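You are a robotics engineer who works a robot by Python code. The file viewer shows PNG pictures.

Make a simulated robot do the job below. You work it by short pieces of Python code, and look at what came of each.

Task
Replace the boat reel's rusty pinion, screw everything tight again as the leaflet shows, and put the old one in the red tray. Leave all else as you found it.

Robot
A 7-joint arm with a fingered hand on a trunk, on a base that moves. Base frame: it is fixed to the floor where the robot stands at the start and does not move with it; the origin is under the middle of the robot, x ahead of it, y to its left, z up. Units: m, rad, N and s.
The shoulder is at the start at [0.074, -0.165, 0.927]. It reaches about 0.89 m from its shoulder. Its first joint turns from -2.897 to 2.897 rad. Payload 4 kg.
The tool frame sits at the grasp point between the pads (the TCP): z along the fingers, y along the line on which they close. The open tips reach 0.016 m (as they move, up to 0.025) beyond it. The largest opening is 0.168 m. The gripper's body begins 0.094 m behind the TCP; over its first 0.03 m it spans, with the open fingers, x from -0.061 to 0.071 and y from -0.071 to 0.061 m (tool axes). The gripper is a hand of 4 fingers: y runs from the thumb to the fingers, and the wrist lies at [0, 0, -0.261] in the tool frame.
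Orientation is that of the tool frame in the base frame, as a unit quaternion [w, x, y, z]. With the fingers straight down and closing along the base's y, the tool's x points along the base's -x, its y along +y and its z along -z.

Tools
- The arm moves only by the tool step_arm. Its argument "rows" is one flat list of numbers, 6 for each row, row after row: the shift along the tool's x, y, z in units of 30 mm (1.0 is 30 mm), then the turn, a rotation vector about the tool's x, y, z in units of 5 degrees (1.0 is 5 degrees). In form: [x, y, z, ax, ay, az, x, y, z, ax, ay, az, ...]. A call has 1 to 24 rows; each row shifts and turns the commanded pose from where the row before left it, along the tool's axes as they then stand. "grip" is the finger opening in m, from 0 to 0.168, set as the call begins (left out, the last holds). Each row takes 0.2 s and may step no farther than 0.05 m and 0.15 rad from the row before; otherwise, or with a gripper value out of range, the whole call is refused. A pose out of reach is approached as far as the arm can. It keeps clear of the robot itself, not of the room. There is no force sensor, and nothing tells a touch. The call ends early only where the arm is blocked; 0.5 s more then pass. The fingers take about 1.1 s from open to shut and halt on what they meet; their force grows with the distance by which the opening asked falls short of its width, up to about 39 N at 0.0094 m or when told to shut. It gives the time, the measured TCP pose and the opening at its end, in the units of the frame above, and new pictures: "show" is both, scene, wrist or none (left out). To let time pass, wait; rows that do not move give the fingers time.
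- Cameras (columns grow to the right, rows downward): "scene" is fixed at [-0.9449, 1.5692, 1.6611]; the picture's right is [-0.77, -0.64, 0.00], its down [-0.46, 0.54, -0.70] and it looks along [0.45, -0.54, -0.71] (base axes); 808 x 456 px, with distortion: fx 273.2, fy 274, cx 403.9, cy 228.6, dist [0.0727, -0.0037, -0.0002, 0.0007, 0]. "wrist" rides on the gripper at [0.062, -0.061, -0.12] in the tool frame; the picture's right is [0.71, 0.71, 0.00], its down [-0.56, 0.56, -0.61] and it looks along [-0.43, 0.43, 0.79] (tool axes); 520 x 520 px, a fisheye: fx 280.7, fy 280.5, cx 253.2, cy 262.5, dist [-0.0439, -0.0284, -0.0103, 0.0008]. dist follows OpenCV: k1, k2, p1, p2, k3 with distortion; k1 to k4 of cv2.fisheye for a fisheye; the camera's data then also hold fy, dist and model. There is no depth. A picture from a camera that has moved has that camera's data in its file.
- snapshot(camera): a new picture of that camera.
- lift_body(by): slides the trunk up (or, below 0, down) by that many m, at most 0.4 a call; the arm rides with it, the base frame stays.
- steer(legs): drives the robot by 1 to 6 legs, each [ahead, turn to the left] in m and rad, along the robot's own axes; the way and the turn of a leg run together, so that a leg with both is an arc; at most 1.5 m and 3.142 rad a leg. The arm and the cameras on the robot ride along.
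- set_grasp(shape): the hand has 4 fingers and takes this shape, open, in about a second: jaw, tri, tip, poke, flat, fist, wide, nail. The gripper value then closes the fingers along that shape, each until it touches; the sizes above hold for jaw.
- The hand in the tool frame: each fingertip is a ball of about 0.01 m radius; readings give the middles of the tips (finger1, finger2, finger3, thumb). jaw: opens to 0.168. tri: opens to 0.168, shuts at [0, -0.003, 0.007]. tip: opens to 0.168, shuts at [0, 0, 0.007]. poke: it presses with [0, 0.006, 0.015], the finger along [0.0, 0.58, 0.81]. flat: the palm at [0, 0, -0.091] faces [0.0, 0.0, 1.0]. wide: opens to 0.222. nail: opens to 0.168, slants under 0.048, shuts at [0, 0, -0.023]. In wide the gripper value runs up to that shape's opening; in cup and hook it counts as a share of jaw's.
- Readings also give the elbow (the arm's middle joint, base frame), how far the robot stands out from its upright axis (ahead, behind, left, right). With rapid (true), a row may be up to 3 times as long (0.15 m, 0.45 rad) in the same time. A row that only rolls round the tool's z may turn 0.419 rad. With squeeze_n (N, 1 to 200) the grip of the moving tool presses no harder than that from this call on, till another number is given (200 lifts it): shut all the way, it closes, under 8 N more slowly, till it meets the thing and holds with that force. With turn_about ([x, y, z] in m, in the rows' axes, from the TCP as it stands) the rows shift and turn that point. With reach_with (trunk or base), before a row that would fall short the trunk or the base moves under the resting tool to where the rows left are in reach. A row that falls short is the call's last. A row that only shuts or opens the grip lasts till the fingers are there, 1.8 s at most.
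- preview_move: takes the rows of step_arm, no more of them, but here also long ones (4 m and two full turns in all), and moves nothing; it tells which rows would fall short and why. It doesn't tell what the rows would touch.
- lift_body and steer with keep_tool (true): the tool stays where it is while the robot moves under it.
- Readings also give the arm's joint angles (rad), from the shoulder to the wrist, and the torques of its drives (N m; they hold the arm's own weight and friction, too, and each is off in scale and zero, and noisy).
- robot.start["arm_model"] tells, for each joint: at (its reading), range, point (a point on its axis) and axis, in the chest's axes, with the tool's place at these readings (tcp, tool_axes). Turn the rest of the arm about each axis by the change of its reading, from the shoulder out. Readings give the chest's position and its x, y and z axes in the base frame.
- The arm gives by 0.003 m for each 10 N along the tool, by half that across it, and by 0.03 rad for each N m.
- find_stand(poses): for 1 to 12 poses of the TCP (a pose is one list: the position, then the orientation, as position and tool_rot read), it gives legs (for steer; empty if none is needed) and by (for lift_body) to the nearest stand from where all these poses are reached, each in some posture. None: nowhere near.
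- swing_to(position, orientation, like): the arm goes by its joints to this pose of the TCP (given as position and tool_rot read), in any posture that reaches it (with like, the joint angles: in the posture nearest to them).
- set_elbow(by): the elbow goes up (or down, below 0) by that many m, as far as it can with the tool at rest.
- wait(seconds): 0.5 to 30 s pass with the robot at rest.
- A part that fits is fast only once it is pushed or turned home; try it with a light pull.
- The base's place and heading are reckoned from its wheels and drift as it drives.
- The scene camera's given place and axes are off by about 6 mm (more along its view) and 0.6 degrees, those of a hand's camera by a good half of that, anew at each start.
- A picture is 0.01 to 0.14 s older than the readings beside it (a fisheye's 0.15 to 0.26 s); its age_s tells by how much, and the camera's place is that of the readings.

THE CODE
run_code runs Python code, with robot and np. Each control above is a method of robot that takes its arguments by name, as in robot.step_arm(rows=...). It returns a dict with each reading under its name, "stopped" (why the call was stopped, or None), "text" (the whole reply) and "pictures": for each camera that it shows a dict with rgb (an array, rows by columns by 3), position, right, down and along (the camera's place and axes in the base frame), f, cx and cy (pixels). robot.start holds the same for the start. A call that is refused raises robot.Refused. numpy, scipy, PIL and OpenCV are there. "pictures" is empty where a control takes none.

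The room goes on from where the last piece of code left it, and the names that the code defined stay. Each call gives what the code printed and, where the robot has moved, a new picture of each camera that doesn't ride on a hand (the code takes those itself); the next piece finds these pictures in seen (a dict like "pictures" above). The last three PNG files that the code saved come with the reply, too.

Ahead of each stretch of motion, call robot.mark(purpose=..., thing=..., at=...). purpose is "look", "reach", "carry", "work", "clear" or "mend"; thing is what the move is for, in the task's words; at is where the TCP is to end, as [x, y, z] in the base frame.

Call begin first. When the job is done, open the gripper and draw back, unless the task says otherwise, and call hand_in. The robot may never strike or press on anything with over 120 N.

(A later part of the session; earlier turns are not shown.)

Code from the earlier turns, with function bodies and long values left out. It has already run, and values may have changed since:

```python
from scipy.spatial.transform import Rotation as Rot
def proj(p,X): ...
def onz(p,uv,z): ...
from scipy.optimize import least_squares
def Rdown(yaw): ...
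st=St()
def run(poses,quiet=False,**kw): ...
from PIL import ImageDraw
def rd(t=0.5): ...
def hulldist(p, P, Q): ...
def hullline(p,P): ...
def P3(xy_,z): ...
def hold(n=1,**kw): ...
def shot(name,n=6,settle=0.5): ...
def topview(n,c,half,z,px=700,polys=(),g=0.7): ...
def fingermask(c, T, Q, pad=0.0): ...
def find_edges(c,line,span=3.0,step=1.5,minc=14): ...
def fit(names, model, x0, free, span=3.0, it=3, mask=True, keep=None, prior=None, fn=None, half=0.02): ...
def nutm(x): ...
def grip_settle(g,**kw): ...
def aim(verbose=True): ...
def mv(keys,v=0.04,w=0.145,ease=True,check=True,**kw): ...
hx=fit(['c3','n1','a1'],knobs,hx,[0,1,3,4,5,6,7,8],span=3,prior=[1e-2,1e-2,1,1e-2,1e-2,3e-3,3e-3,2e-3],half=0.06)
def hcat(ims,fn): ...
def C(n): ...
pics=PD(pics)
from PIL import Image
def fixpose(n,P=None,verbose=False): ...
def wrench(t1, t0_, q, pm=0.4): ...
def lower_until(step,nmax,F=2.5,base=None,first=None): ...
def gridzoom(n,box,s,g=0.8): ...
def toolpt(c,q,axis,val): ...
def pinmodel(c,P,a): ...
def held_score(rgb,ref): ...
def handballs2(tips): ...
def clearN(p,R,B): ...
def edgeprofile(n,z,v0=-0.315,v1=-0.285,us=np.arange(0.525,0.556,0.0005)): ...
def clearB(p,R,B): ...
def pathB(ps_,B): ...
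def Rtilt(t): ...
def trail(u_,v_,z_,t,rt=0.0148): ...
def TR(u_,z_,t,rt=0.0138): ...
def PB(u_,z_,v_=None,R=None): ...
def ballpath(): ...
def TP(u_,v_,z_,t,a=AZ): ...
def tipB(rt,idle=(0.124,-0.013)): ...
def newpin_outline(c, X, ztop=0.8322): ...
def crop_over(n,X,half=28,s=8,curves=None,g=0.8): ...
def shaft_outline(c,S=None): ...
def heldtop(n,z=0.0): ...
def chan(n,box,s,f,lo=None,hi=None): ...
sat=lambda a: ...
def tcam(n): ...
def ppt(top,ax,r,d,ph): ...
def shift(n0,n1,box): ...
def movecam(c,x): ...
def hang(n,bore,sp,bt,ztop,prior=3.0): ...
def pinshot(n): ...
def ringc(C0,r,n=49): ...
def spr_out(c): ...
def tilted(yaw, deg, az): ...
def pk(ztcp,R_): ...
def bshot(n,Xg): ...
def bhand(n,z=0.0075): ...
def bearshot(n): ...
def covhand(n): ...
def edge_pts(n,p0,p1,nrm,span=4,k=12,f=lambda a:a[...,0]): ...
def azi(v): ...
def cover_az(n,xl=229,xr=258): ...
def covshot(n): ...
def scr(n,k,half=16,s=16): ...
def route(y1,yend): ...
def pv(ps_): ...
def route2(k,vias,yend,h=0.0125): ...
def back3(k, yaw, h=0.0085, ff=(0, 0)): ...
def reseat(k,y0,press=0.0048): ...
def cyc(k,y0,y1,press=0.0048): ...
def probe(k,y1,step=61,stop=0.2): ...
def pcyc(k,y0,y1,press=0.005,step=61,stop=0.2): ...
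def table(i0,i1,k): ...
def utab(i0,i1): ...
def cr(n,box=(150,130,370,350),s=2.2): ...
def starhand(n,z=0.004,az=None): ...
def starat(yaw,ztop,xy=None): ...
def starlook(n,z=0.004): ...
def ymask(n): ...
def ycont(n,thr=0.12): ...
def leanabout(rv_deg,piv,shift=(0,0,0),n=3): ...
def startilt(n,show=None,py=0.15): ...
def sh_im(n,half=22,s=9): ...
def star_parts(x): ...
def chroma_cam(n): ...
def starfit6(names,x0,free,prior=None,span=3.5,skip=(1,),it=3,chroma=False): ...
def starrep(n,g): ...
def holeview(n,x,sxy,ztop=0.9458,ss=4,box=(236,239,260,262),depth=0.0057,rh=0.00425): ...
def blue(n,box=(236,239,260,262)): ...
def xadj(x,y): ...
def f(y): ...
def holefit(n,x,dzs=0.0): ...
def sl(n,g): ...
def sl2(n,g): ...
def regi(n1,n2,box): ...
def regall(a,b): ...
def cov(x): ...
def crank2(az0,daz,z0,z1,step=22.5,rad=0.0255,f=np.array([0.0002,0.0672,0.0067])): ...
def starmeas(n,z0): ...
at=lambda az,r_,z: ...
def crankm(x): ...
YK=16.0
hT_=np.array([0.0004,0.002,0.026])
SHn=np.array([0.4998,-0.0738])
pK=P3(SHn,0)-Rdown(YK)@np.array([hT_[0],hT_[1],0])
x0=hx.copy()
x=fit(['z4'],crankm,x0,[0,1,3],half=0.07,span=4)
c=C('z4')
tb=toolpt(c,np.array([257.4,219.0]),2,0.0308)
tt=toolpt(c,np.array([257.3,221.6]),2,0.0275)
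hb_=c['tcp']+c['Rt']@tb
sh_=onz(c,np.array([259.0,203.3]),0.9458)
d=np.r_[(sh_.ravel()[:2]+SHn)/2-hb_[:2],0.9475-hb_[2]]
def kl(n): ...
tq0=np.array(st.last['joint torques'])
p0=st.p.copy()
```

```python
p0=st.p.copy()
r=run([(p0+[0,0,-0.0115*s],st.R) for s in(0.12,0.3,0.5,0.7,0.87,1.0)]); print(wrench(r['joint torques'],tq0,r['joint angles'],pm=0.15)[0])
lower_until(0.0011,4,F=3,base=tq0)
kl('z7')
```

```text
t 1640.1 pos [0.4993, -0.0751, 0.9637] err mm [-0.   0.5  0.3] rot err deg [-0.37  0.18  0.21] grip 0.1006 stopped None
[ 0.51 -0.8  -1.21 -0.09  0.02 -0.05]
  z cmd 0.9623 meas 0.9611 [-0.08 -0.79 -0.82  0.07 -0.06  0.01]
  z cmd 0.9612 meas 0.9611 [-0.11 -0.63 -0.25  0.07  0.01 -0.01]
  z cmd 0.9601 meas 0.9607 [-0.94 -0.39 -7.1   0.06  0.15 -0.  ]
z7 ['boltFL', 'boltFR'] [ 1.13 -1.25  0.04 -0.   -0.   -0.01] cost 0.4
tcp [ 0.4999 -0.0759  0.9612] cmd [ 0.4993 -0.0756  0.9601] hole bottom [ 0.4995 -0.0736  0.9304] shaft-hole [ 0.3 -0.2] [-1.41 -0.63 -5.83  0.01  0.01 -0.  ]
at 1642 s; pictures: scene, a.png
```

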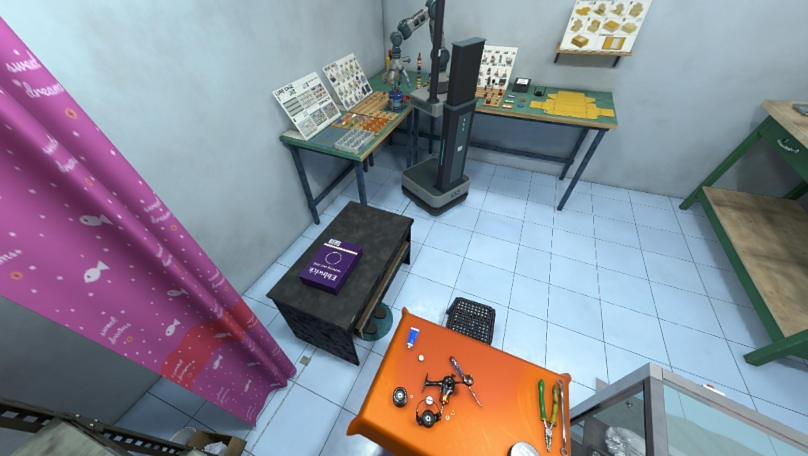

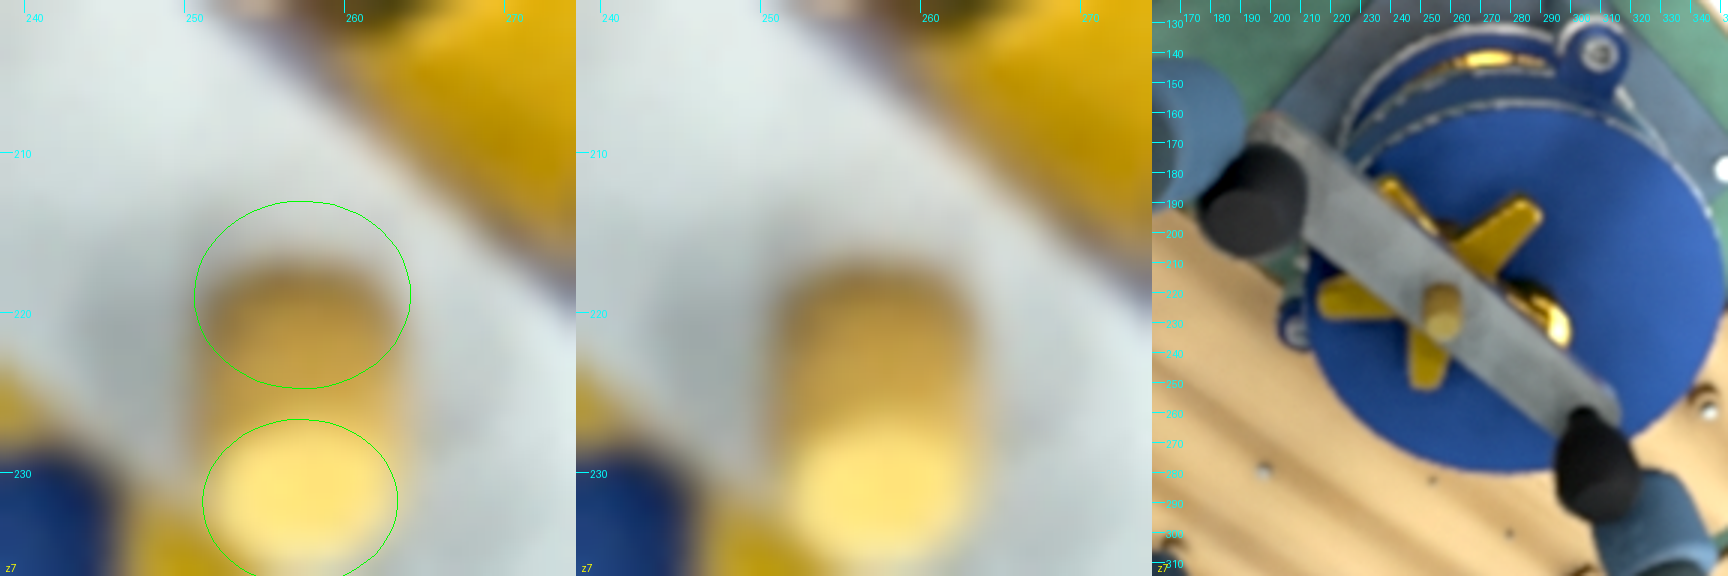

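```python
c=C('z1'); x=fit(['z1'],nutm,[0.7426,-0.185,0.8072,0.8207,0.01],[0,1],span=5); print(x,fit.rms); NUT=x[:2].copy()
if np.linalg.norm(NUT-[0.7426,-0.185])>0.004: NUT=np.array([0.7426,-0.185])
robot.mark(purpose='clear',thing='crank',at=[0.4993,-0.0756,0.99])
aim(True)
r=run([(st.p+[0,0,0.001],st.R)],grip=0.128,quiet=True); r=hold(quiet=True); print(r['fingertips'])
r=mv([(st.p+[0,0,0.03],YK)],v=0.016,quiet=True)
robot.mark(purpose='reach',thing='red nut',at=[float(NUT[0]),float(NUT[1]),0.8255])
r=mv([(np.array([0.53,-0.088,1.0]),28),(np.array([0.68,-0.16,0.975]),88),(P3(NUT,0.90),107.2),(P3(NUT,0.85),107.2,0.022)],v=0.033,grip=0.04)
shot('z8'); fixpose('z8',verbose=True); c=C('z8')
x=fit(['z8'],nutm,[NUT[0],NUT[1],0.8072,0.8207,0.01],[0,1,4],span=5); print(x,fit.rms,'in tool',np.round((P3(x[:2],0.8207)-c['tcp'])@c['Rt']*1000,1),c['tcp'],st.last['fingertips'])
hcat([fit.ims[0],Image.fromarray(np.clip(pics['z8']['rgb'],0,255).astype(np.uint8))],'a.png')
```

```text
[ 0.7393 -0.1836  0.8072  0.8207  0.01  ] 0.23462034808312637
  aim-tracked mm [-0.5  0.1 -0.2]
[[0.1239, -0.0002, -0.0125], [-0.0006, 0.0741, 0.0065], [-0.1239, 0.0, -0.0129], [-0.0007, -0.0745, 0.0056]]
PREVIEW would fall short: row 13 (row 13: joint 7 at its end (1 is at the shoulder); short by 0.01 m and 0.035 rad; another posture of the arm reaches the last pose; with reach_with the robot looks for a place from which the rows are in reach)
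fingertips at the last pose, as now bent (base frame): [[0.776, -0.302, 0.864], [0.669, -0.205, 0.844], [0.702, -0.065, 0.862], [0.81, -0.161, 0.845]]
Traceback (most recent call last):
  File "code502", line 8, in <module>
    r=mv([(np.array([0.53,-0.088,1.0]),28),(np.array([0.68,-0.16,0.975]),88),(P3(NUT,0.90),107.2),(P3(NUT,0.85),107.2,0.022)],v=0.033,grip=0.04)
  File "code48", line 20, in mv
    if check: prevall(ps_)
              ~~~~~~~^^^^^
  File "code48", line 17, in prevall
    if not t.startswith('every row'): print('PREVIEW',t); raise RuntimeError('not in reach')
                                                          ^^^^^^^^^^^^^^^^^^^^^^^^^^^^^^^^^^
RuntimeError: not in reach
at 1644 s; pictures: scene
```

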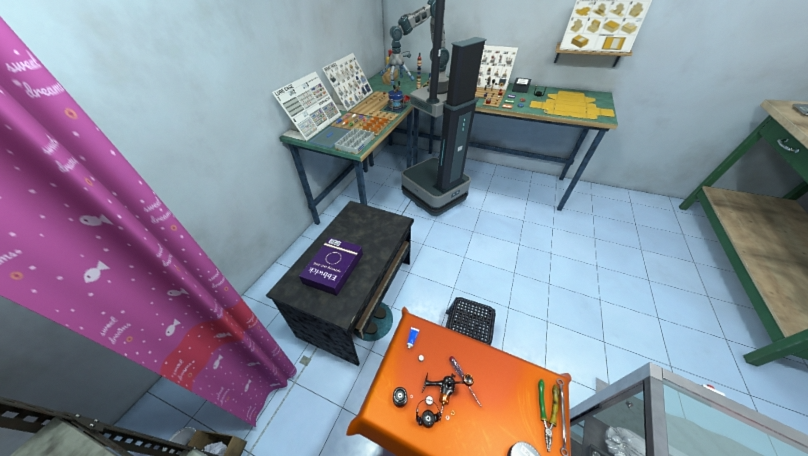

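```python
c=C('z1')
B=onz(c,np.array([[237,111],[268,137],[306,53],[336,82],[329,194],[371,160],[409,130]],float),0.8155); print(np.round(B,4))
for Y in(80,90,95,100):
    for r_ in(0.1,0.11,0.124):
        f3=NUT+r_*np.array([np.cos(np.radians(Y)),np.sin(np.radians(Y))]); 
        segs=[B[0]+(B[1]-B[0])*t for t in np.linspace(0,1,9)]+[B[2]+(B[3]-B[2])*t for t in np.linspace(0,1,9)]+list(B[4:])
        print(Y,r_,np.round(f3,3),round(min(np.linalg.norm(f3-s[:2]) for s in segs),3),end=' | ')
    print()
topview('z1',np.array([0.72,-0.11]),0.12,0.8155,700).save('a.png')
```

```text
[[ 0.7523 -0.0351  0.8155]
 [ 0.7277 -0.0439  0.8155]
 [ 0.7706 -0.0919  0.8155]
 [ 0.7451 -0.1005  0.8155]
 [ 0.6725 -0.0646  0.8155]
 [ 0.6848 -0.1026  0.8155]
 [ 0.6968 -0.1405  0.8155]]
80 0.1 [ 0.757 -0.085] 0.011 | 80 0.11 [ 0.758 -0.075] 0.02 | 80 0.124 [ 0.761 -0.061] 0.028 | 
90 0.1 [ 0.739 -0.084] 0.018 | 90 0.11 [ 0.739 -0.074] 0.027 | 90 0.124 [ 0.739 -0.06 ] 0.019 | 
95 0.1 [ 0.731 -0.084] 0.022 | 95 0.11 [ 0.73  -0.074] 0.03 | 95 0.124 [ 0.728 -0.06 ] 0.016 | 
100 0.1 [ 0.722 -0.085] 0.028 | 100 0.11 [ 0.72  -0.075] 0.032 | 100 0.124 [ 0.718 -0.061] 0.02 |
at 1644 s; pictures: a.png
```

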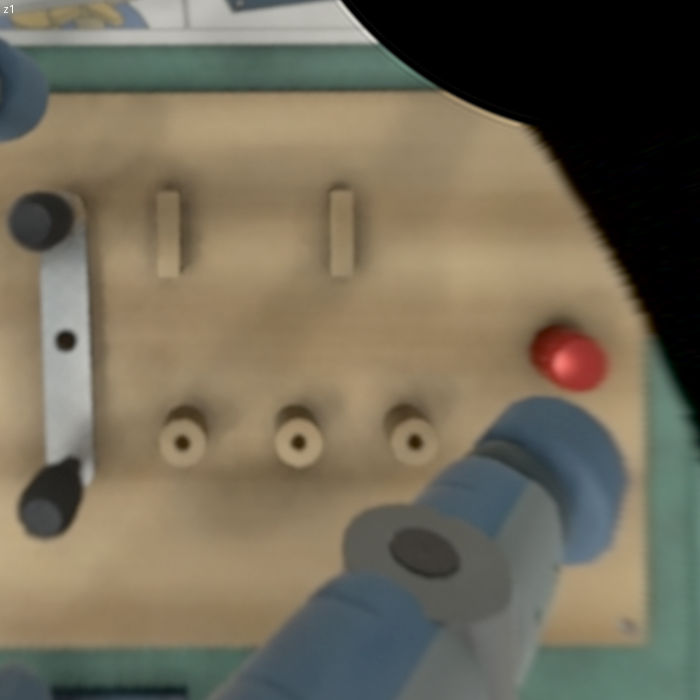

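```python
NUT=np.array([0.741,-0.1843]); YN=97.0
r=mv([(np.array([0.53,-0.088,1.0]),27),(np.array([0.68,-0.16,0.975]),80),(P3(NUT,0.90),YN),(P3(NUT,0.85),YN,0.022)],v=0.033,grip=0.04)
shot('z8'); fixpose('z8',verbose=True); c=C('z8')
x=fit(['z8'],nutm,[NUT[0],NUT[1],0.8072,0.8207,0.01],[0,1,4],span=5); print(x,fit.rms,'in tool',np.round((P3(x[:2],0.8207)-c['tcp'])@c['Rt']*1000,1),c['tcp'],st.last['fingertips'])
hcat([fit.ims[0],Image.fromarray(np.clip(pics['z8']['rgb'],0,255).astype(np.uint8))],'a.png')
```

```text
t 1647.7 pos [0.7416, -0.1821, 0.8509] err mm [0.6 2.2 0.9] rot err deg [-0.5   0.13  0.22] grip 0.0399 stopped None
z8 ['T1', 'T2'] [ 0.69 -0.56 -0.15 -0.01 -0.    0.  ] cost 0.2
[ 0.7391 -0.1836  0.8072  0.8207  0.01  ] 0.29875407062968407 in tool [-0.   1.6 30.4] [ 0.7407 -0.1832  0.8511] [[0.1255, -0.0003, -0.0127], [0.0003, 0.0285, 0.0068], [-0.1246, -0.0004, -0.013], [0.0001, -0.0296, 0.0072]]
at 1648 s; pictures: scene, a.png
```

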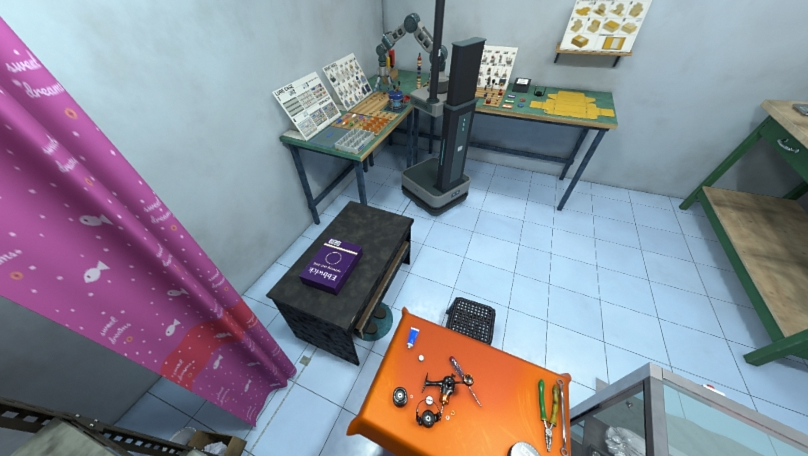

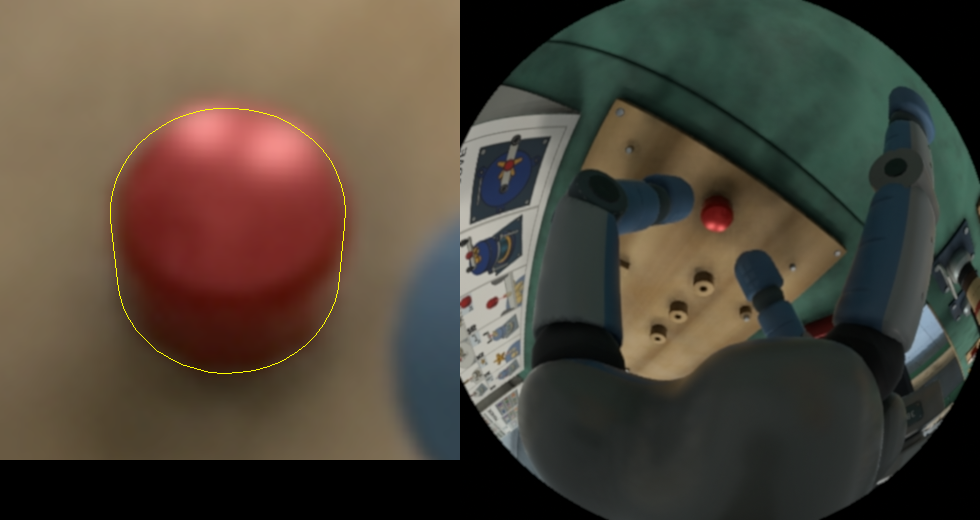

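```python
aim(True); tq0=np.array(st.last['joint torques'])
c=C('z8'); d=np.array([-0.0009,-0.0002,0.8262-c['tcp'][2]]); p0=st.p.copy()
r=run([(p0+np.r_[d[:2]*min(1,2*s),d[2]*s],st.R) for s in(0.12,0.34,0.56,0.74,0.87,0.95,1.0)]); print(wrench(r['joint torques'],tq0,r['joint angles'],pm=0.15)[0])
shot('z9'); fixpose('z9',verbose=True); c=C('z9')
x=fit(['z9'],nutm,[0.7391,-0.1836,0.8072,0.8207,0.01],[0,1],span=4); print(x,fit.rms,'in tool',np.round((P3(x[:2],0.8207)-c['tcp'])@c['Rt']*1000,1),c['tcp'],st.last['fingertips'])
hcat([fit.ims[0],gridzoom('z9',[180,160,330,310],4)],'a.png')
```

```text
aim-tracked mm [0.  0.6 0.6]
t 1649.8 pos [0.7412, -0.1844, 0.8263] err mm [1.1 0.1 1.2] rot err deg [-0.5   0.13  0.22] grip 0.04 stopped None
[ 0.81  0.25 -3.05 -0.08  0.1   0.06]
z9 ['T1'] [-0.46  0.27  0.05  0.    0.    0.  ] cost 0.0
[ 0.7392 -0.1834  0.8072  0.8207  0.01  ] 0.3647763339549499 in tool [-1.1  1.1  5.4] [ 0.7404 -0.1843  0.8261] [[0.1255, -0.0003, -0.0127], [0.0003, 0.0285, 0.0068], [-0.1246, -0.0004, -0.013], [0.0001, -0.0296, 0.0072]]
at 1650 s; pictures: scene, a.png
```

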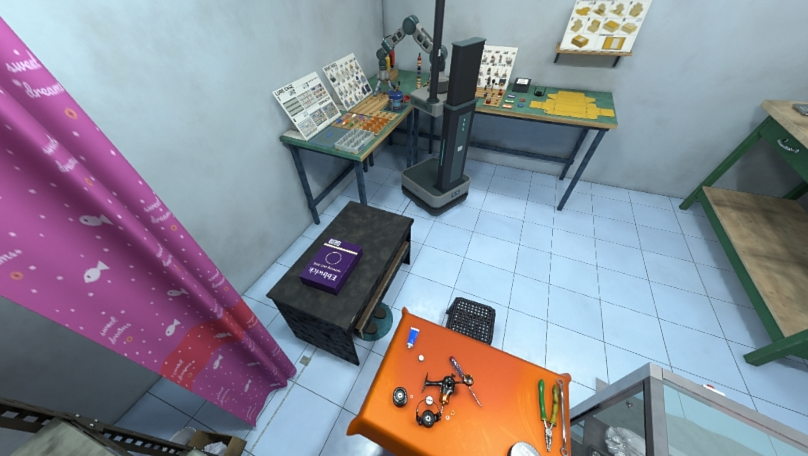

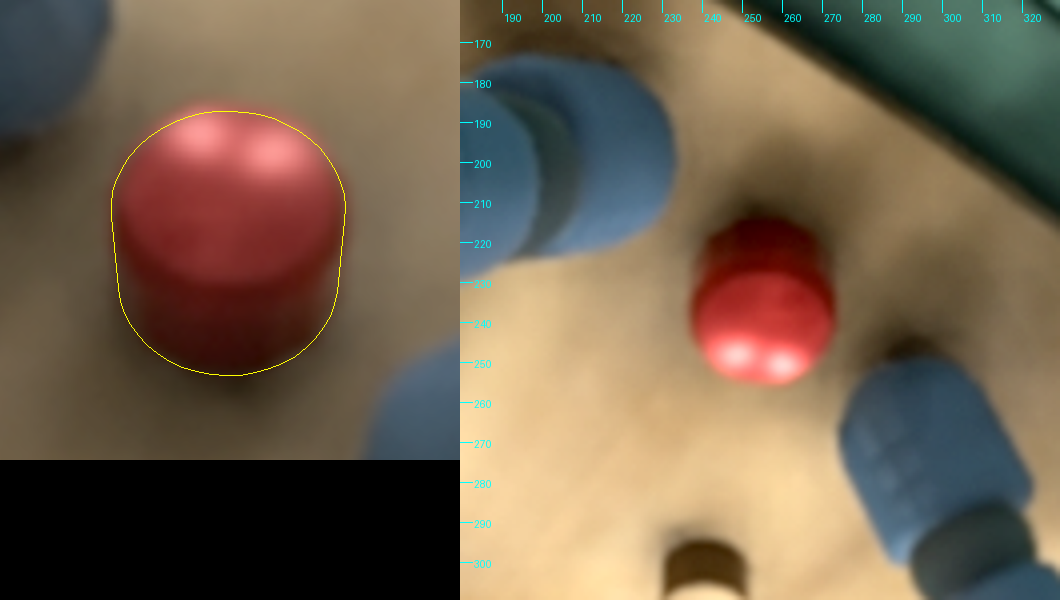

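```python
for n in['n13','n14','n15','n16']:
    c=C(n); X=c['tcp']+c['Rt']@[0,0,0.004]; zb=0.8072 if n in('n15','n16') else X[2]-0.0135
    x=fit([n],nutm,[X[0],X[1],zb,zb+0.0135,0.01],[0,1],span=4); print(n,np.round(c['tcp'],4),fit.rms,'in tool',np.round((P3(x[:2],x[3])-c['tcp'])@c['Rt']*1000,1),pics[n]['last']['fingertips'][1],pics[n]['last']['fingertips'][3])
hcat([gridzoom(n,[215,200,295,280],6) for n in['n14','n15','n16','z9']],'a.png')
```

```text
n13 [ 0.5016 -0.0804  0.9584] 0.7086881572075079 in tool [-0.8  2.6  4. ] [0.0, 0.0161, 0.0059] [0.0001, -0.0165, 0.0063]
n14 [ 0.7452 -0.1915  0.844 ] 0.35143589833469946 in tool [-0.9  2.2  4. ] [0.0, 0.0161, 0.0059] [-0.0008, -0.016, 0.0055]
n15 [ 0.7446 -0.1931  0.8253] 0.6779336055236058 in tool [-1.3  2.2  4.6] [0.0, 0.0161, 0.0059] [0.0004, -0.0173, 0.006]
n16 [ 0.7442 -0.1926  0.8258] 0.2643824380793376 in tool [ 1.2 -3.3  5.1] [-0.0004, 0.0311, 0.0059] [0.0003, -0.0316, 0.0065]
at 1650 s; pictures: a.png
```

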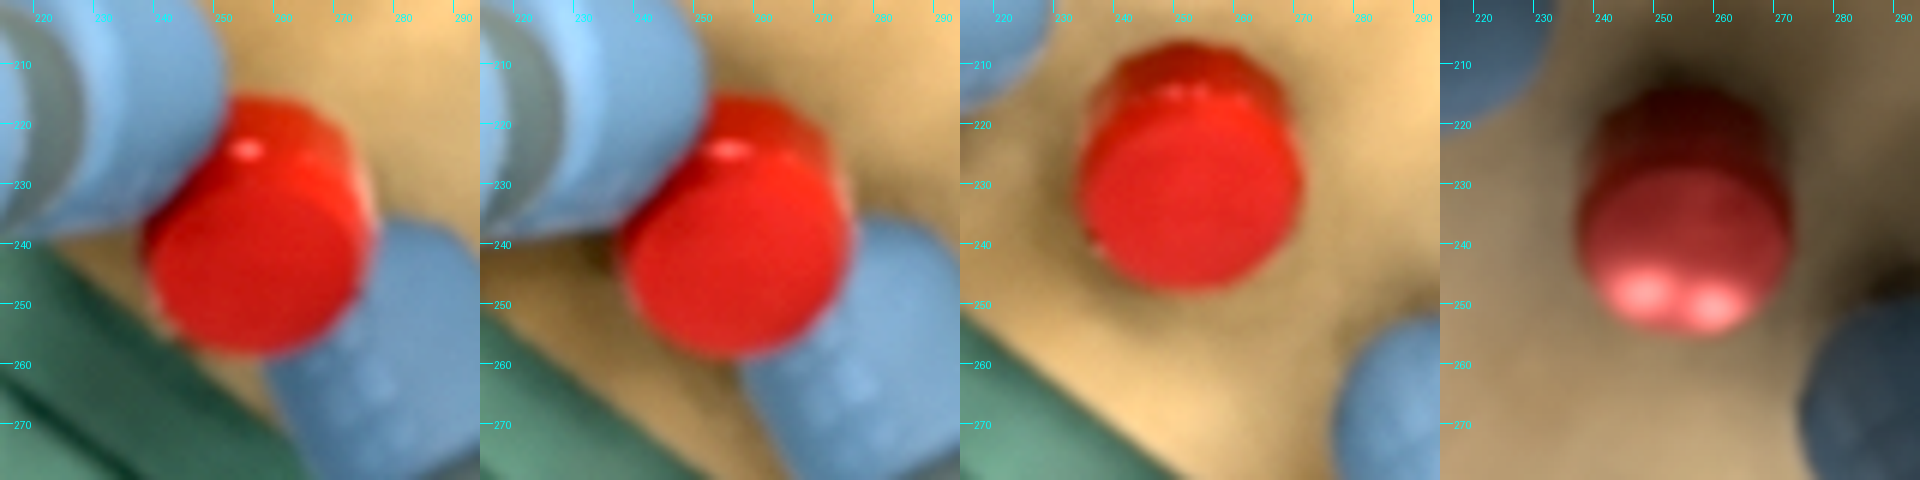

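```python
r=grip_settle(0.0,squeeze_n=7.5); print(r['fingertips'],r['grip_width'],wrench(r['joint torques'],tq0,r['joint angles'],pm=0.15)[0])
shot('z10'); c=C('z10'); print(c['tcp'],st.last['fingertips'])
hcat([gridzoom(n,[215,200,295,280],8) for n in['n15','z9','z10']],'a.png')
```

```text
[[0.1048, 0.0, 0.0012], [-0.0002, 0.0173, 0.0053], [-0.1073, 0.0003, 0.001], [0.0003, -0.0166, 0.0055]] 0.0181 [-0.09 -0.08 -1.94 -0.03 -0.01  0.03]
[ 0.741  -0.1847  0.8258] [[0.0964, 0.0, 0.0053], [-0.0002, 0.0173, 0.0053], [-0.1027, -0.0004, 0.002], [0.0003, -0.0166, 0.0055]]
at 1653 s; pictures: scene, a.png
```

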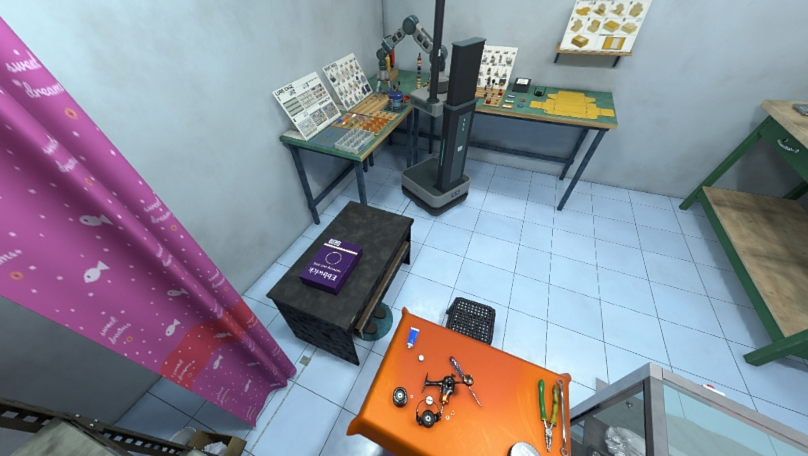

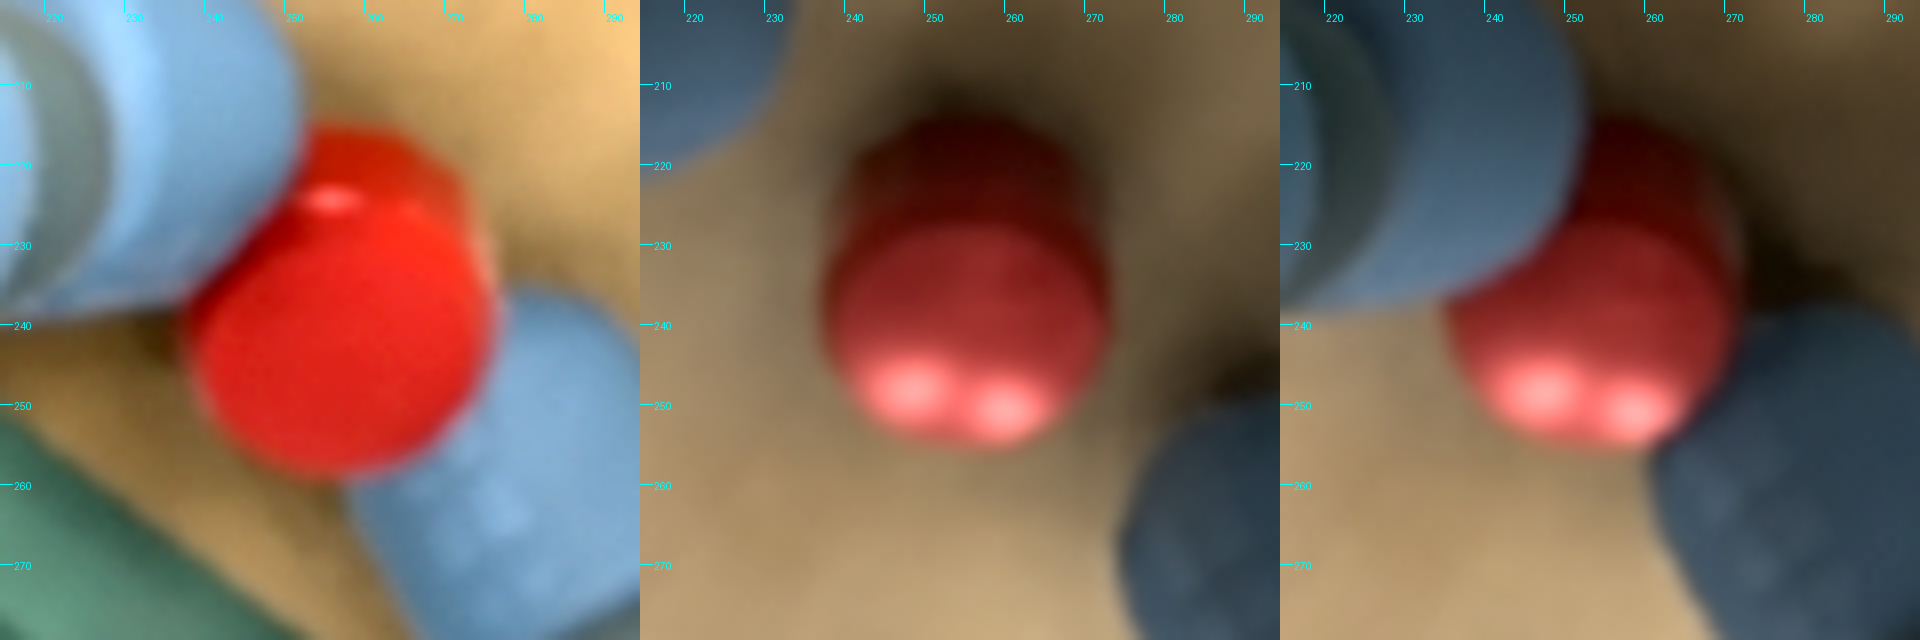

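```python
aim(True); p0=st.p.copy()
r=run([(p0,st.R),(p0+[0,0,-0.001],st.R),(p0+[0,0,-0.002],st.R)],grip=0.0,squeeze_n=1.5); print(r['fingertips'],wrench(r['joint torques'],tq0,r['joint angles'],pm=0.15)[0])
r=hold(2,grip=0.0,squeeze_n=10); print(r['fingertips'],wrench(r['joint torques'],tq0,r['joint angles'],pm=0.15)[0])
shot('z11'); c=C('z11'); print(c['tcp'],st.last['fingertips'])
hcat([gridzoom(n,[215,200,295,280],8) for n in['n15','z10','z11']],'a.png')
```

```text
aim-tracked mm [0.2 0.5 0.2]
t 1654.3 pos [0.7416, -0.1839, 0.8246] err mm [1.5 0.6 1.5] rot err deg [-0.49 -0.03  0.13] grip 0.0192 stopped None
[[0.1141, 0.0001, -0.0038], [-0.0002, 0.0173, 0.0053], [-0.1139, 0.0, -0.0038], [0.0, -0.018, 0.0069]] [ 0.7   0.85 -6.88 -0.1   0.05 -0.  ]
t 1655.2 pos [0.7412, -0.1839, 0.8245] err mm [1.1 0.6 1.4] rot err deg [-0.41  0.06  0.22] grip 0.0181 stopped None
[[0.1048, -0.0004, 0.001], [-0.0002, 0.0173, 0.0053], [-0.1043, 0.0004, 0.0016], [-0.0003, -0.0158, 0.0054]] [ 1.35  0.79 -6.09 -0.11  0.09 -0.  ]
[ 0.7409 -0.1844  0.8245] [[0.0973, 0.0001, 0.0048], [-0.0002, 0.0173, 0.0053], [-0.0999, -0.0002, 0.0034], [-0.0003, -0.0158, 0.0054]]
at 1656 s; pictures: scene, a.png
```

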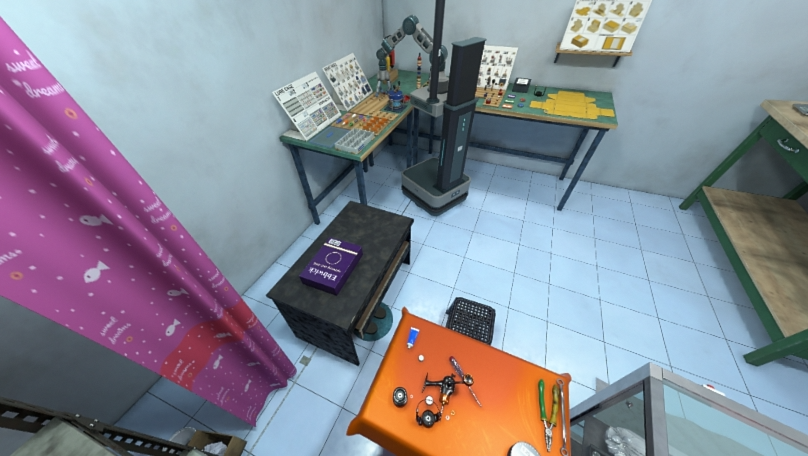

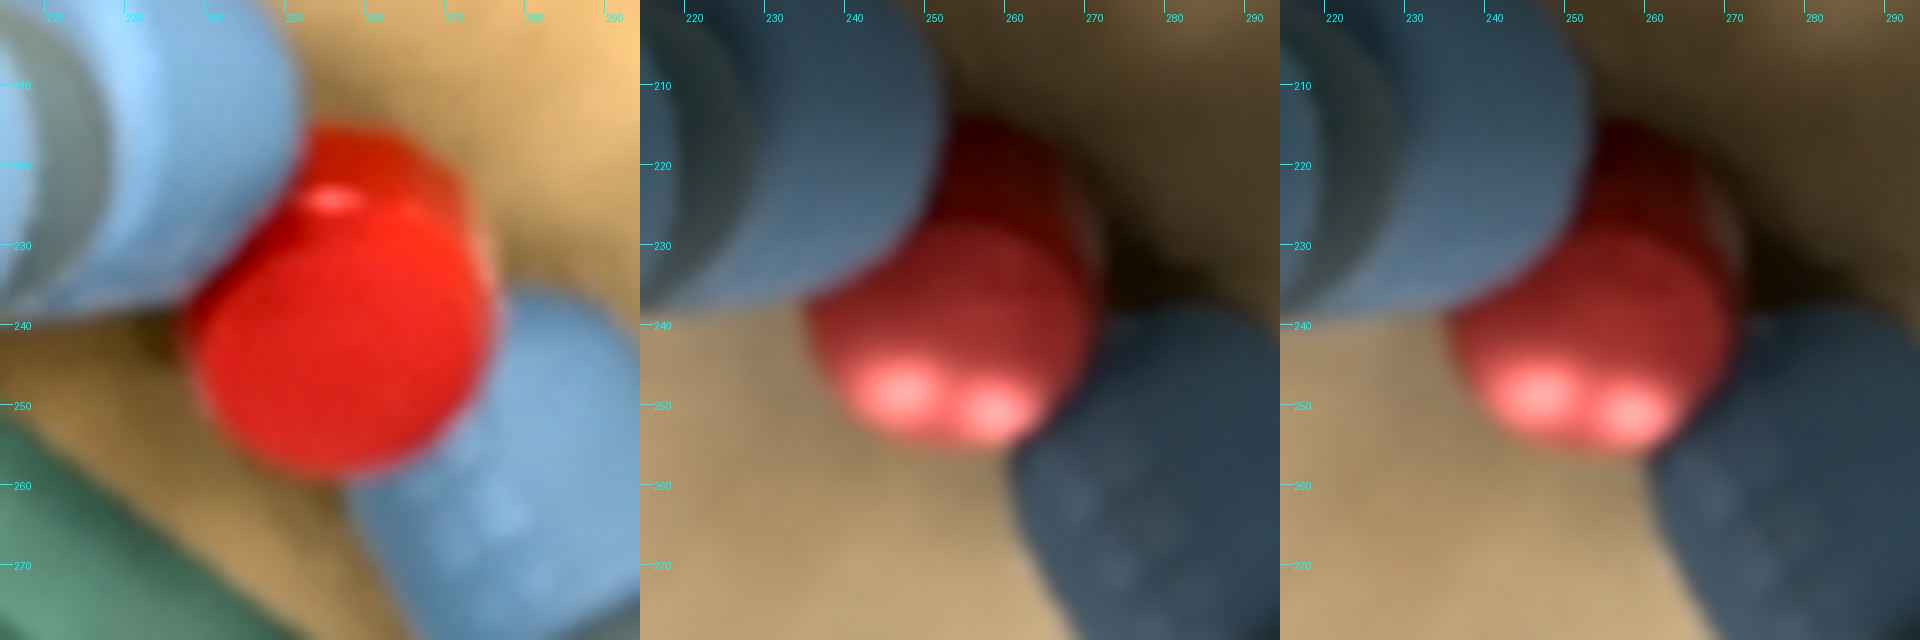

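```python
robot.mark(purpose='carry',thing='red nut',at=[0.4995,-0.074,0.958])
p0=st.p.copy()
r=run([(p0+[0,0,z],st.R) for z in(0.002,0.005,0.009,0.012)])
shot('z12'); c=C('z12'); print(c['tcp'],st.last['fingertips'])
hcat([gridzoom(n,[215,200,295,280],8) for n in['n14','z11','z12']],'a.png'); print(regi('z11','z12',[236,240,258,258]))
```

```text
t 1656.9 pos [0.7407, -0.1839, 0.8343] err mm [ 0.6  0.6 -0.8] rot err deg [-0.4  -0.11  0.06] grip 0.018 stopped None
[ 0.7403 -0.184   0.8347] [[0.0969, 0.0003, 0.0045], [-0.0002, 0.0173, 0.0053], [-0.0976, 0.0005, 0.0044], [-0.0003, -0.0158, 0.0054]]
[-0.02 -0.24  0.98]
at 1657 s; pictures: scene, a.png
```

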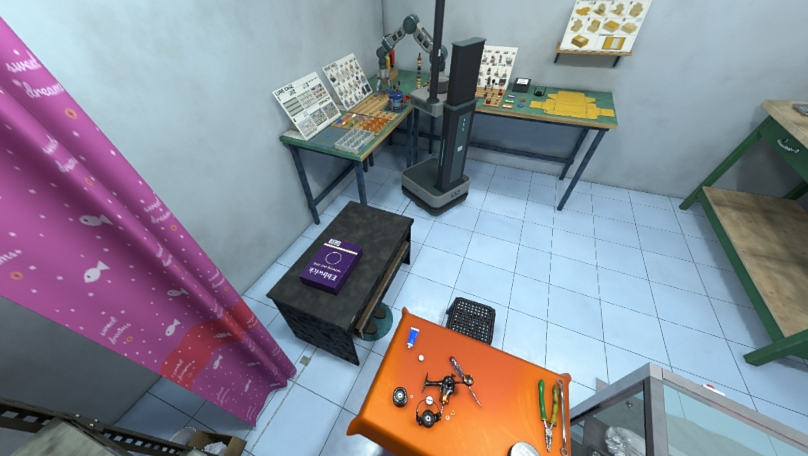

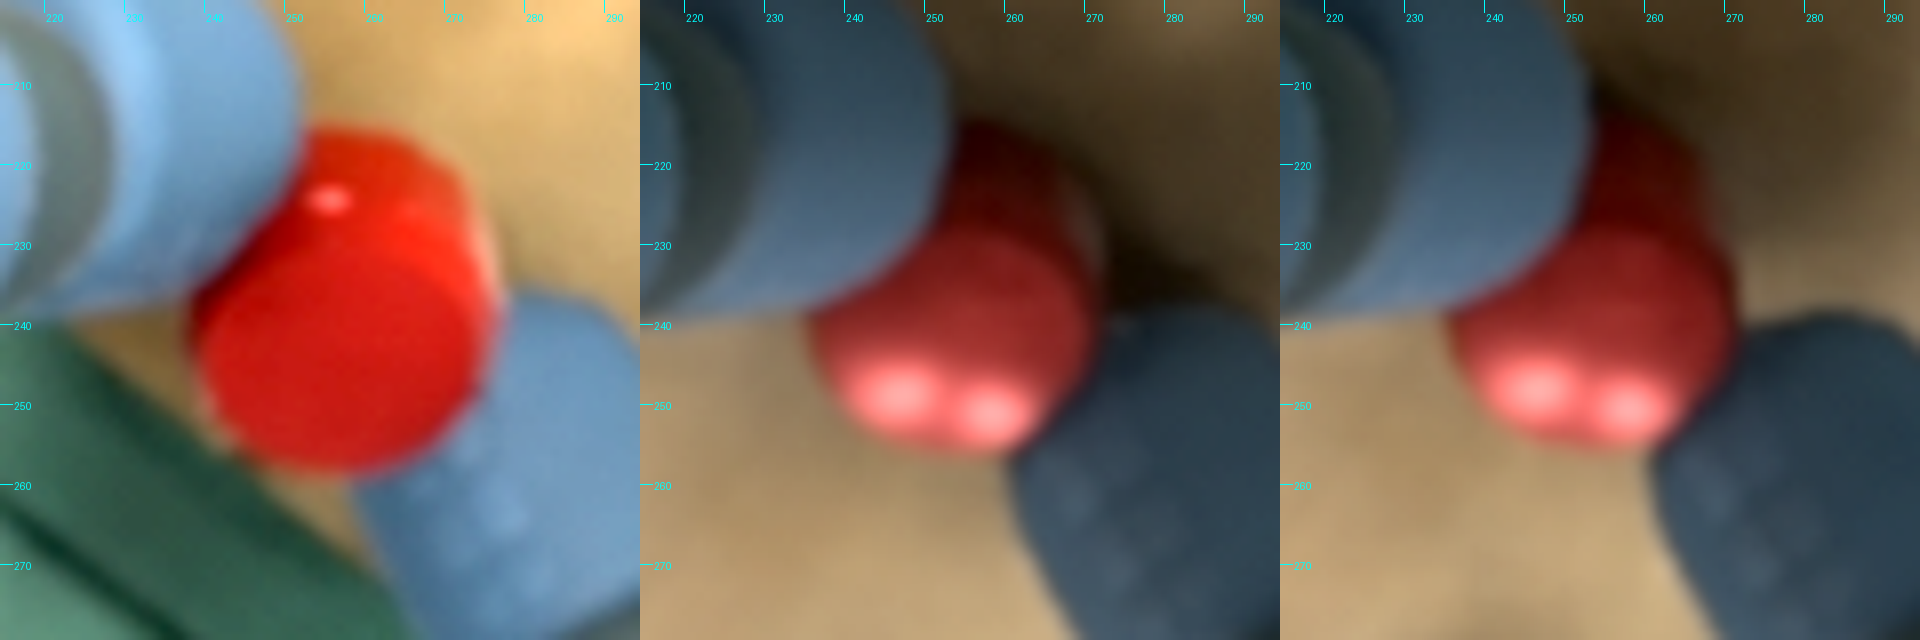

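```python
def red_cam(n):
    c=dict(C(n)); a=np.asarray(pics[n]['rgb'],float); s=np.clip((a[...,0]-a[...,1])/(a[...,0]+a[...,1]+12),0.1,0.55)*300
    c2=dict(c); c2['rgb']=np.stack([s,s,s],2); return c2
def nutP(x):
    # top centre in tool (mm), rx, ry (deg), r, h, chamfer r, chamfer h
    R_=Rot.from_rotvec(np.radians([x[3],x[4],0])).as_matrix(); t=np.linspace(0,2*np.pi,48,endpoint=False); o=[]
    for r_,z_ in((x[5]-x[7],0),(x[5],x[8]),(x[5],x[6]-0.8),(x[5]-0.6,x[6])): o.append(np.stack([r_*np.cos(t),r_*np.sin(t),z_+0*t],1))
    return (np.concatenate(o)@R_.T+x[:3])/1000
def nutfit(n,x0,free,prior=None,span=3.0,it=3,box=(220,195,290,265),s_=8,extra=None):
    c=red_cam(n); x=np.array(x0,float); W=lambda P:c['tcp']+P@c['Rt'].T; T=np.array(pics[n]['last']['fingertips'])
    for k in range(it):
        q=find_edges(c,hullline(c,W(nutP(x))),span if k==0 else 2.0,step=1.0,minc=20); q=q[~fingermask(c,T[3:],q,0.0012)]
        def f(y):
            z=x.copy(); z[free]=y; o=[hulldist(c,W(nutP(z)),q)]
            if prior is not None: o+=[(y-np.array(x0)[free])/np.array(prior)/3]*9
            return np.concatenate(o)
        s=least_squares(f,x[free],loss='cauchy',f_scale=0.5); x[free]=s.x
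    im=gridzoom(n,list(box),s_,g=0.6); d=ImageDraw.Draw(im); S=lambda u:[((a+.5-box[0])*s_,(b+.5-box[1])*s_) for a,b in u]
    d.line(S(proj(c,hullline(c,W(nutP(x))))),fill='lime'); d.line(S(proj(c,W(nutP(x)[:48]))),fill='cyan')
    for cu in (extra or []): d.line(S(proj(c,np.array(cu))),fill='white')
    for a,b in S(q): d.ellipse([a-1,b-1,a+1,b+1],fill='yellow')
    nutfit.im=im; nutfit.med=np.median(np.abs(s.fun)); return x
ims=[]
c=C('z9'); zt=(c['tcp'][2]-0.8207)*1000
xn=nutfit('z9',[-1.1,1.1,zt,0,0,9.8,13.5,1.2,1.5],[0,1,5,6]); print(np.round(xn,2),nutfit.med); ims.append(nutfit.im)
x=xn.copy(); x[2]=4.5; x[:2]=[-1,0.3]
x11=nutfit('z11',x,[0,1,3,4],prior=[2,2,10,10]); print(np.round(x11,2),nutfit.med); ims.append(nutfit.im)
x12=nutfit('z12',x11,[0,1,3,4],prior=[2,2,10,10]); print(np.round(x12,2),nutfit.med); ims.append(nutfit.im)
hcat(ims,'a.png')
```

```text
[-1.93  1.96  5.42  0.    0.    9.74 16.14  1.2   1.5 ] 0.25524189524031726
[-2.09  1.95  4.5   8.7  -3.49  9.74 16.14  1.2   1.5 ] 0.19978551562404334
[-2.26  1.62  4.5   7.9   0.06  9.74 16.14  1.2   1.5 ] 0.1359097618954479
at 1657 s; pictures: a.png
```

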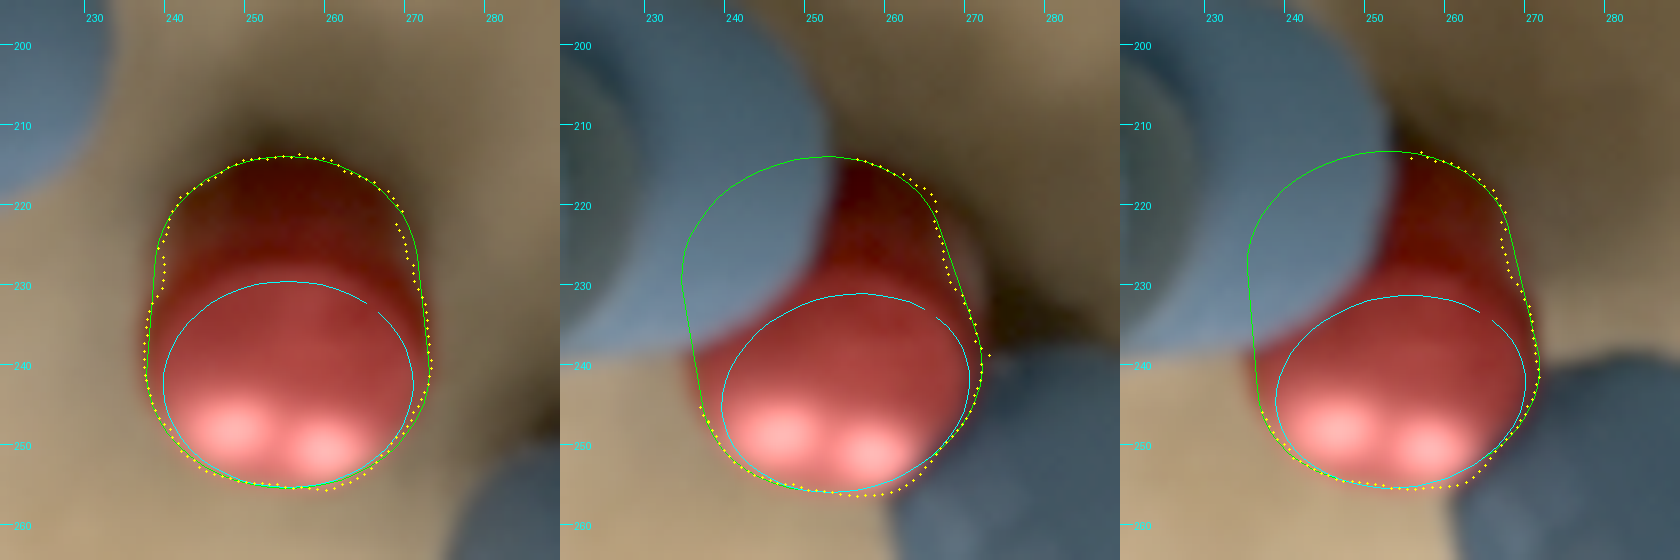

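```python
c=C('z9'); zb9=(c['tcp'][2]-0.8072)*1000
def nutPb(x): y=np.array(x,float).copy(); y[2]=x[2]-x[6]; return y
for h in(14,15,16):
    x=nutfit('z9',[-1.1,1.1,zb9-h,0,0,9.8,h,1.2,1.5],[0,1,5]); print(h,np.round(x,2),round(nutfit.med,2))
    if h==15: xn=x
nT=np.array([xn[0]-0.3,xn[1]-1.25,17.8])/1000; print(nT)
YN=124.0; pN=P3(SHn,0)-Rdown(YN)@np.array([nT[0],nT[1],0]); print(pN)
aim(True)
r=mv([(st.p+[0,0,0.04],97,0.02),(np.array([0.69,-0.165,0.97]),101),(np.array([0.62,-0.13,0.998]),110),(P3(pN[:2]+[0.012,-0.005],0.998),123),(P3(pN[:2],0.989),YN,0.007)],v=0.028)
shot('z13'); fixpose('z13',verbose=True); c=C('z13'); print(c['tcp'],st.p,st.last['fingertips'],st.last['joint angles'][6])
nb=c['tcp']+c['Rt']@nT; print('nut bottom',nb)
hcat([crop_over('z13',nb,half=40,s=9,curves=lambda c:[ringc(P3(SHn,0.9458),0.0035),ringc(nb,0.0095),ringc(nb+[0,0,0.015],0.0087)]),crop_over('z13',nb,half=120,s=3)],'a.png')
```

```text
14 [-1.24  1.24  4.92  0.    0.    9.93 14.    1.2   1.5 ] 0.38
15 [-1.03  1.02  3.92  0.    0.    9.74 15.    1.2   1.5 ] 0.25
16 [-0.79  0.78  2.92  0.    0.    9.53 16.    1.2   1.5 ] 0.26
[-0.0013 -0.0002  0.0178]
[ 0.5004 -0.075   0.    ]
  aim-tracked mm [0.3 0.5 0.1]
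t 1661.3 pos [0.5015, -0.0735, 0.9897] err mm [1.1 1.5 0.7] rot err deg [-0.16 -0.05  0.05] grip 0.018 stopped None
z13 ['boltBL', 'boltBR', 'T3'] [ 1.   -1.18 -0.15 -0.01  0.   -0.01] cost 0.5
[ 0.5019 -0.0756  0.9895] [ 0.5004 -0.075   0.989 ] [[0.0969, 0.0003, 0.0045], [-0.0002, 0.0173, 0.0053], [-0.0976, 0.0005, 0.0044], [-0.0003, -0.0158, 0.0054]] -2.733
nut bottom [ 0.5013 -0.0744  0.9717]
at 1662 s; pictures: scene, a.png
```

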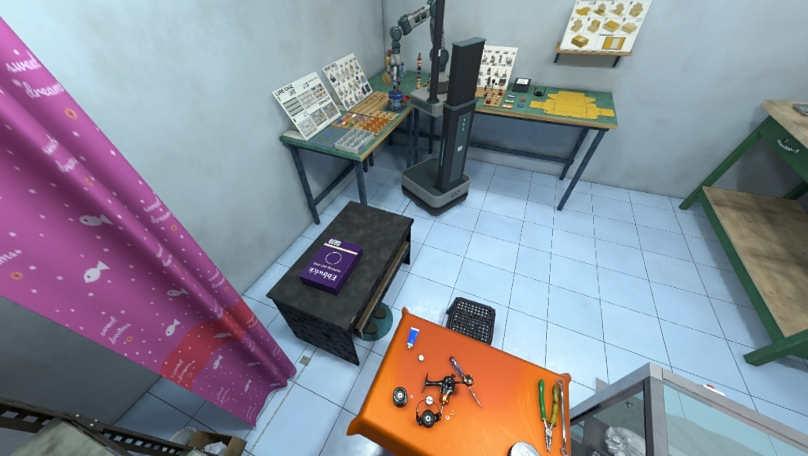

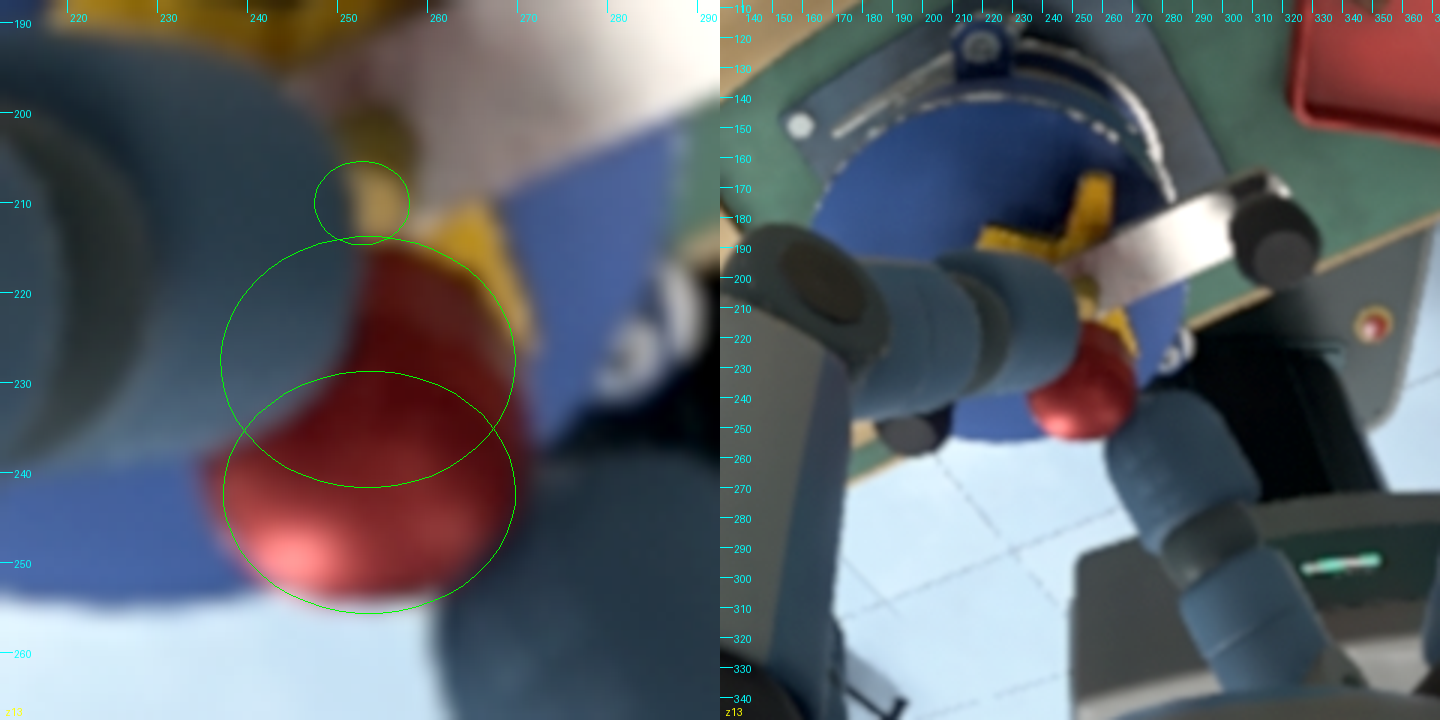

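```python
ims=[]
for n in['n11','n12','n13','z13']:
    c=C(n); print(n,np.round(c['tcp'],4),pics[n]['last']['fingertips'][1],pics[n]['last']['fingertips'][3]); ims.append(gridzoom(n,[225,205,285,265],8,g=0.6))
hcat(ims,'a.png')
def red_cam(n):
    c=dict(C(n)); a=np.asarray(pics[n]['rgb'],float); s=np.clip((a[...,0]-a[...,1])/(a[...,0]+a[...,1]+12),0.05,0.4)*300; g=np.sqrt(a[...,1])*12
    c2=dict(c); c2['rgb']=np.stack([s,s,g],2); return c2
ims=[]
for n,z in[('n11',0.5),('n12',0.5),('n13',0.5),('z13',2.8)]:
    x=nutfit(n,[-0.3,0.3,z,0,0,9.74,15,1.2,1.5],[0,1,3,4],prior=[3,3,15,15],box=(225,205,285,265)); b=x[:3]+Rot.from_rotvec(np.radians([x[3],x[4],0])).apply([0,0,x[6]]); c=C(n)
    print(n,np.round(x[:5],2),round(nutfit.med,2),'bottom tool',np.round(b,2),'world',np.round(c['tcp']+c['Rt']@b/1000,4)); ims.append(nutfit.im)
hcat(ims,'b.png')
```

```text
n11 [ 0.5015 -0.079   0.9528] [-0.0003, 0.0155, 0.006] [0.0003, -0.0164, 0.0057]
n12 [ 0.5014 -0.0791  0.9541] [0.0, 0.0161, 0.0059] [0.0001, -0.0165, 0.0063]
n13 [ 0.5016 -0.0804  0.9584] [0.0, 0.0161, 0.0059] [0.0001, -0.0165, 0.0063]
z13 [ 0.5019 -0.0756  0.9895] [-0.0002, 0.0173, 0.0053] [-0.0003, -0.0158, 0.0054]
n11 [0.48 0.26 0.5  3.03 4.76] 0.22 bottom tool [ 1.73 -0.53 15.43] world [ 0.5029 -0.08    0.9374]
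n12 [-2.47  4.26  0.5  16.37 13.35] 0.32 bottom tool [ 0.95  0.07 14.49] world [ 0.5019 -0.0799  0.9396]
n13 [-1.43  3.2   0.5   6.28  8.21] 0.32 bottom tool [ 0.7   1.57 15.26] world [ 0.5007 -0.0819  0.9431]
z13 [ 0.06 -1.67  2.8  -6.19 -9.79] 0.22 bottom tool [-2.49 -0.07 17.49] world [ 0.5005 -0.0735  0.972 ]
at 1662 s; pictures: a.png, b.png
```

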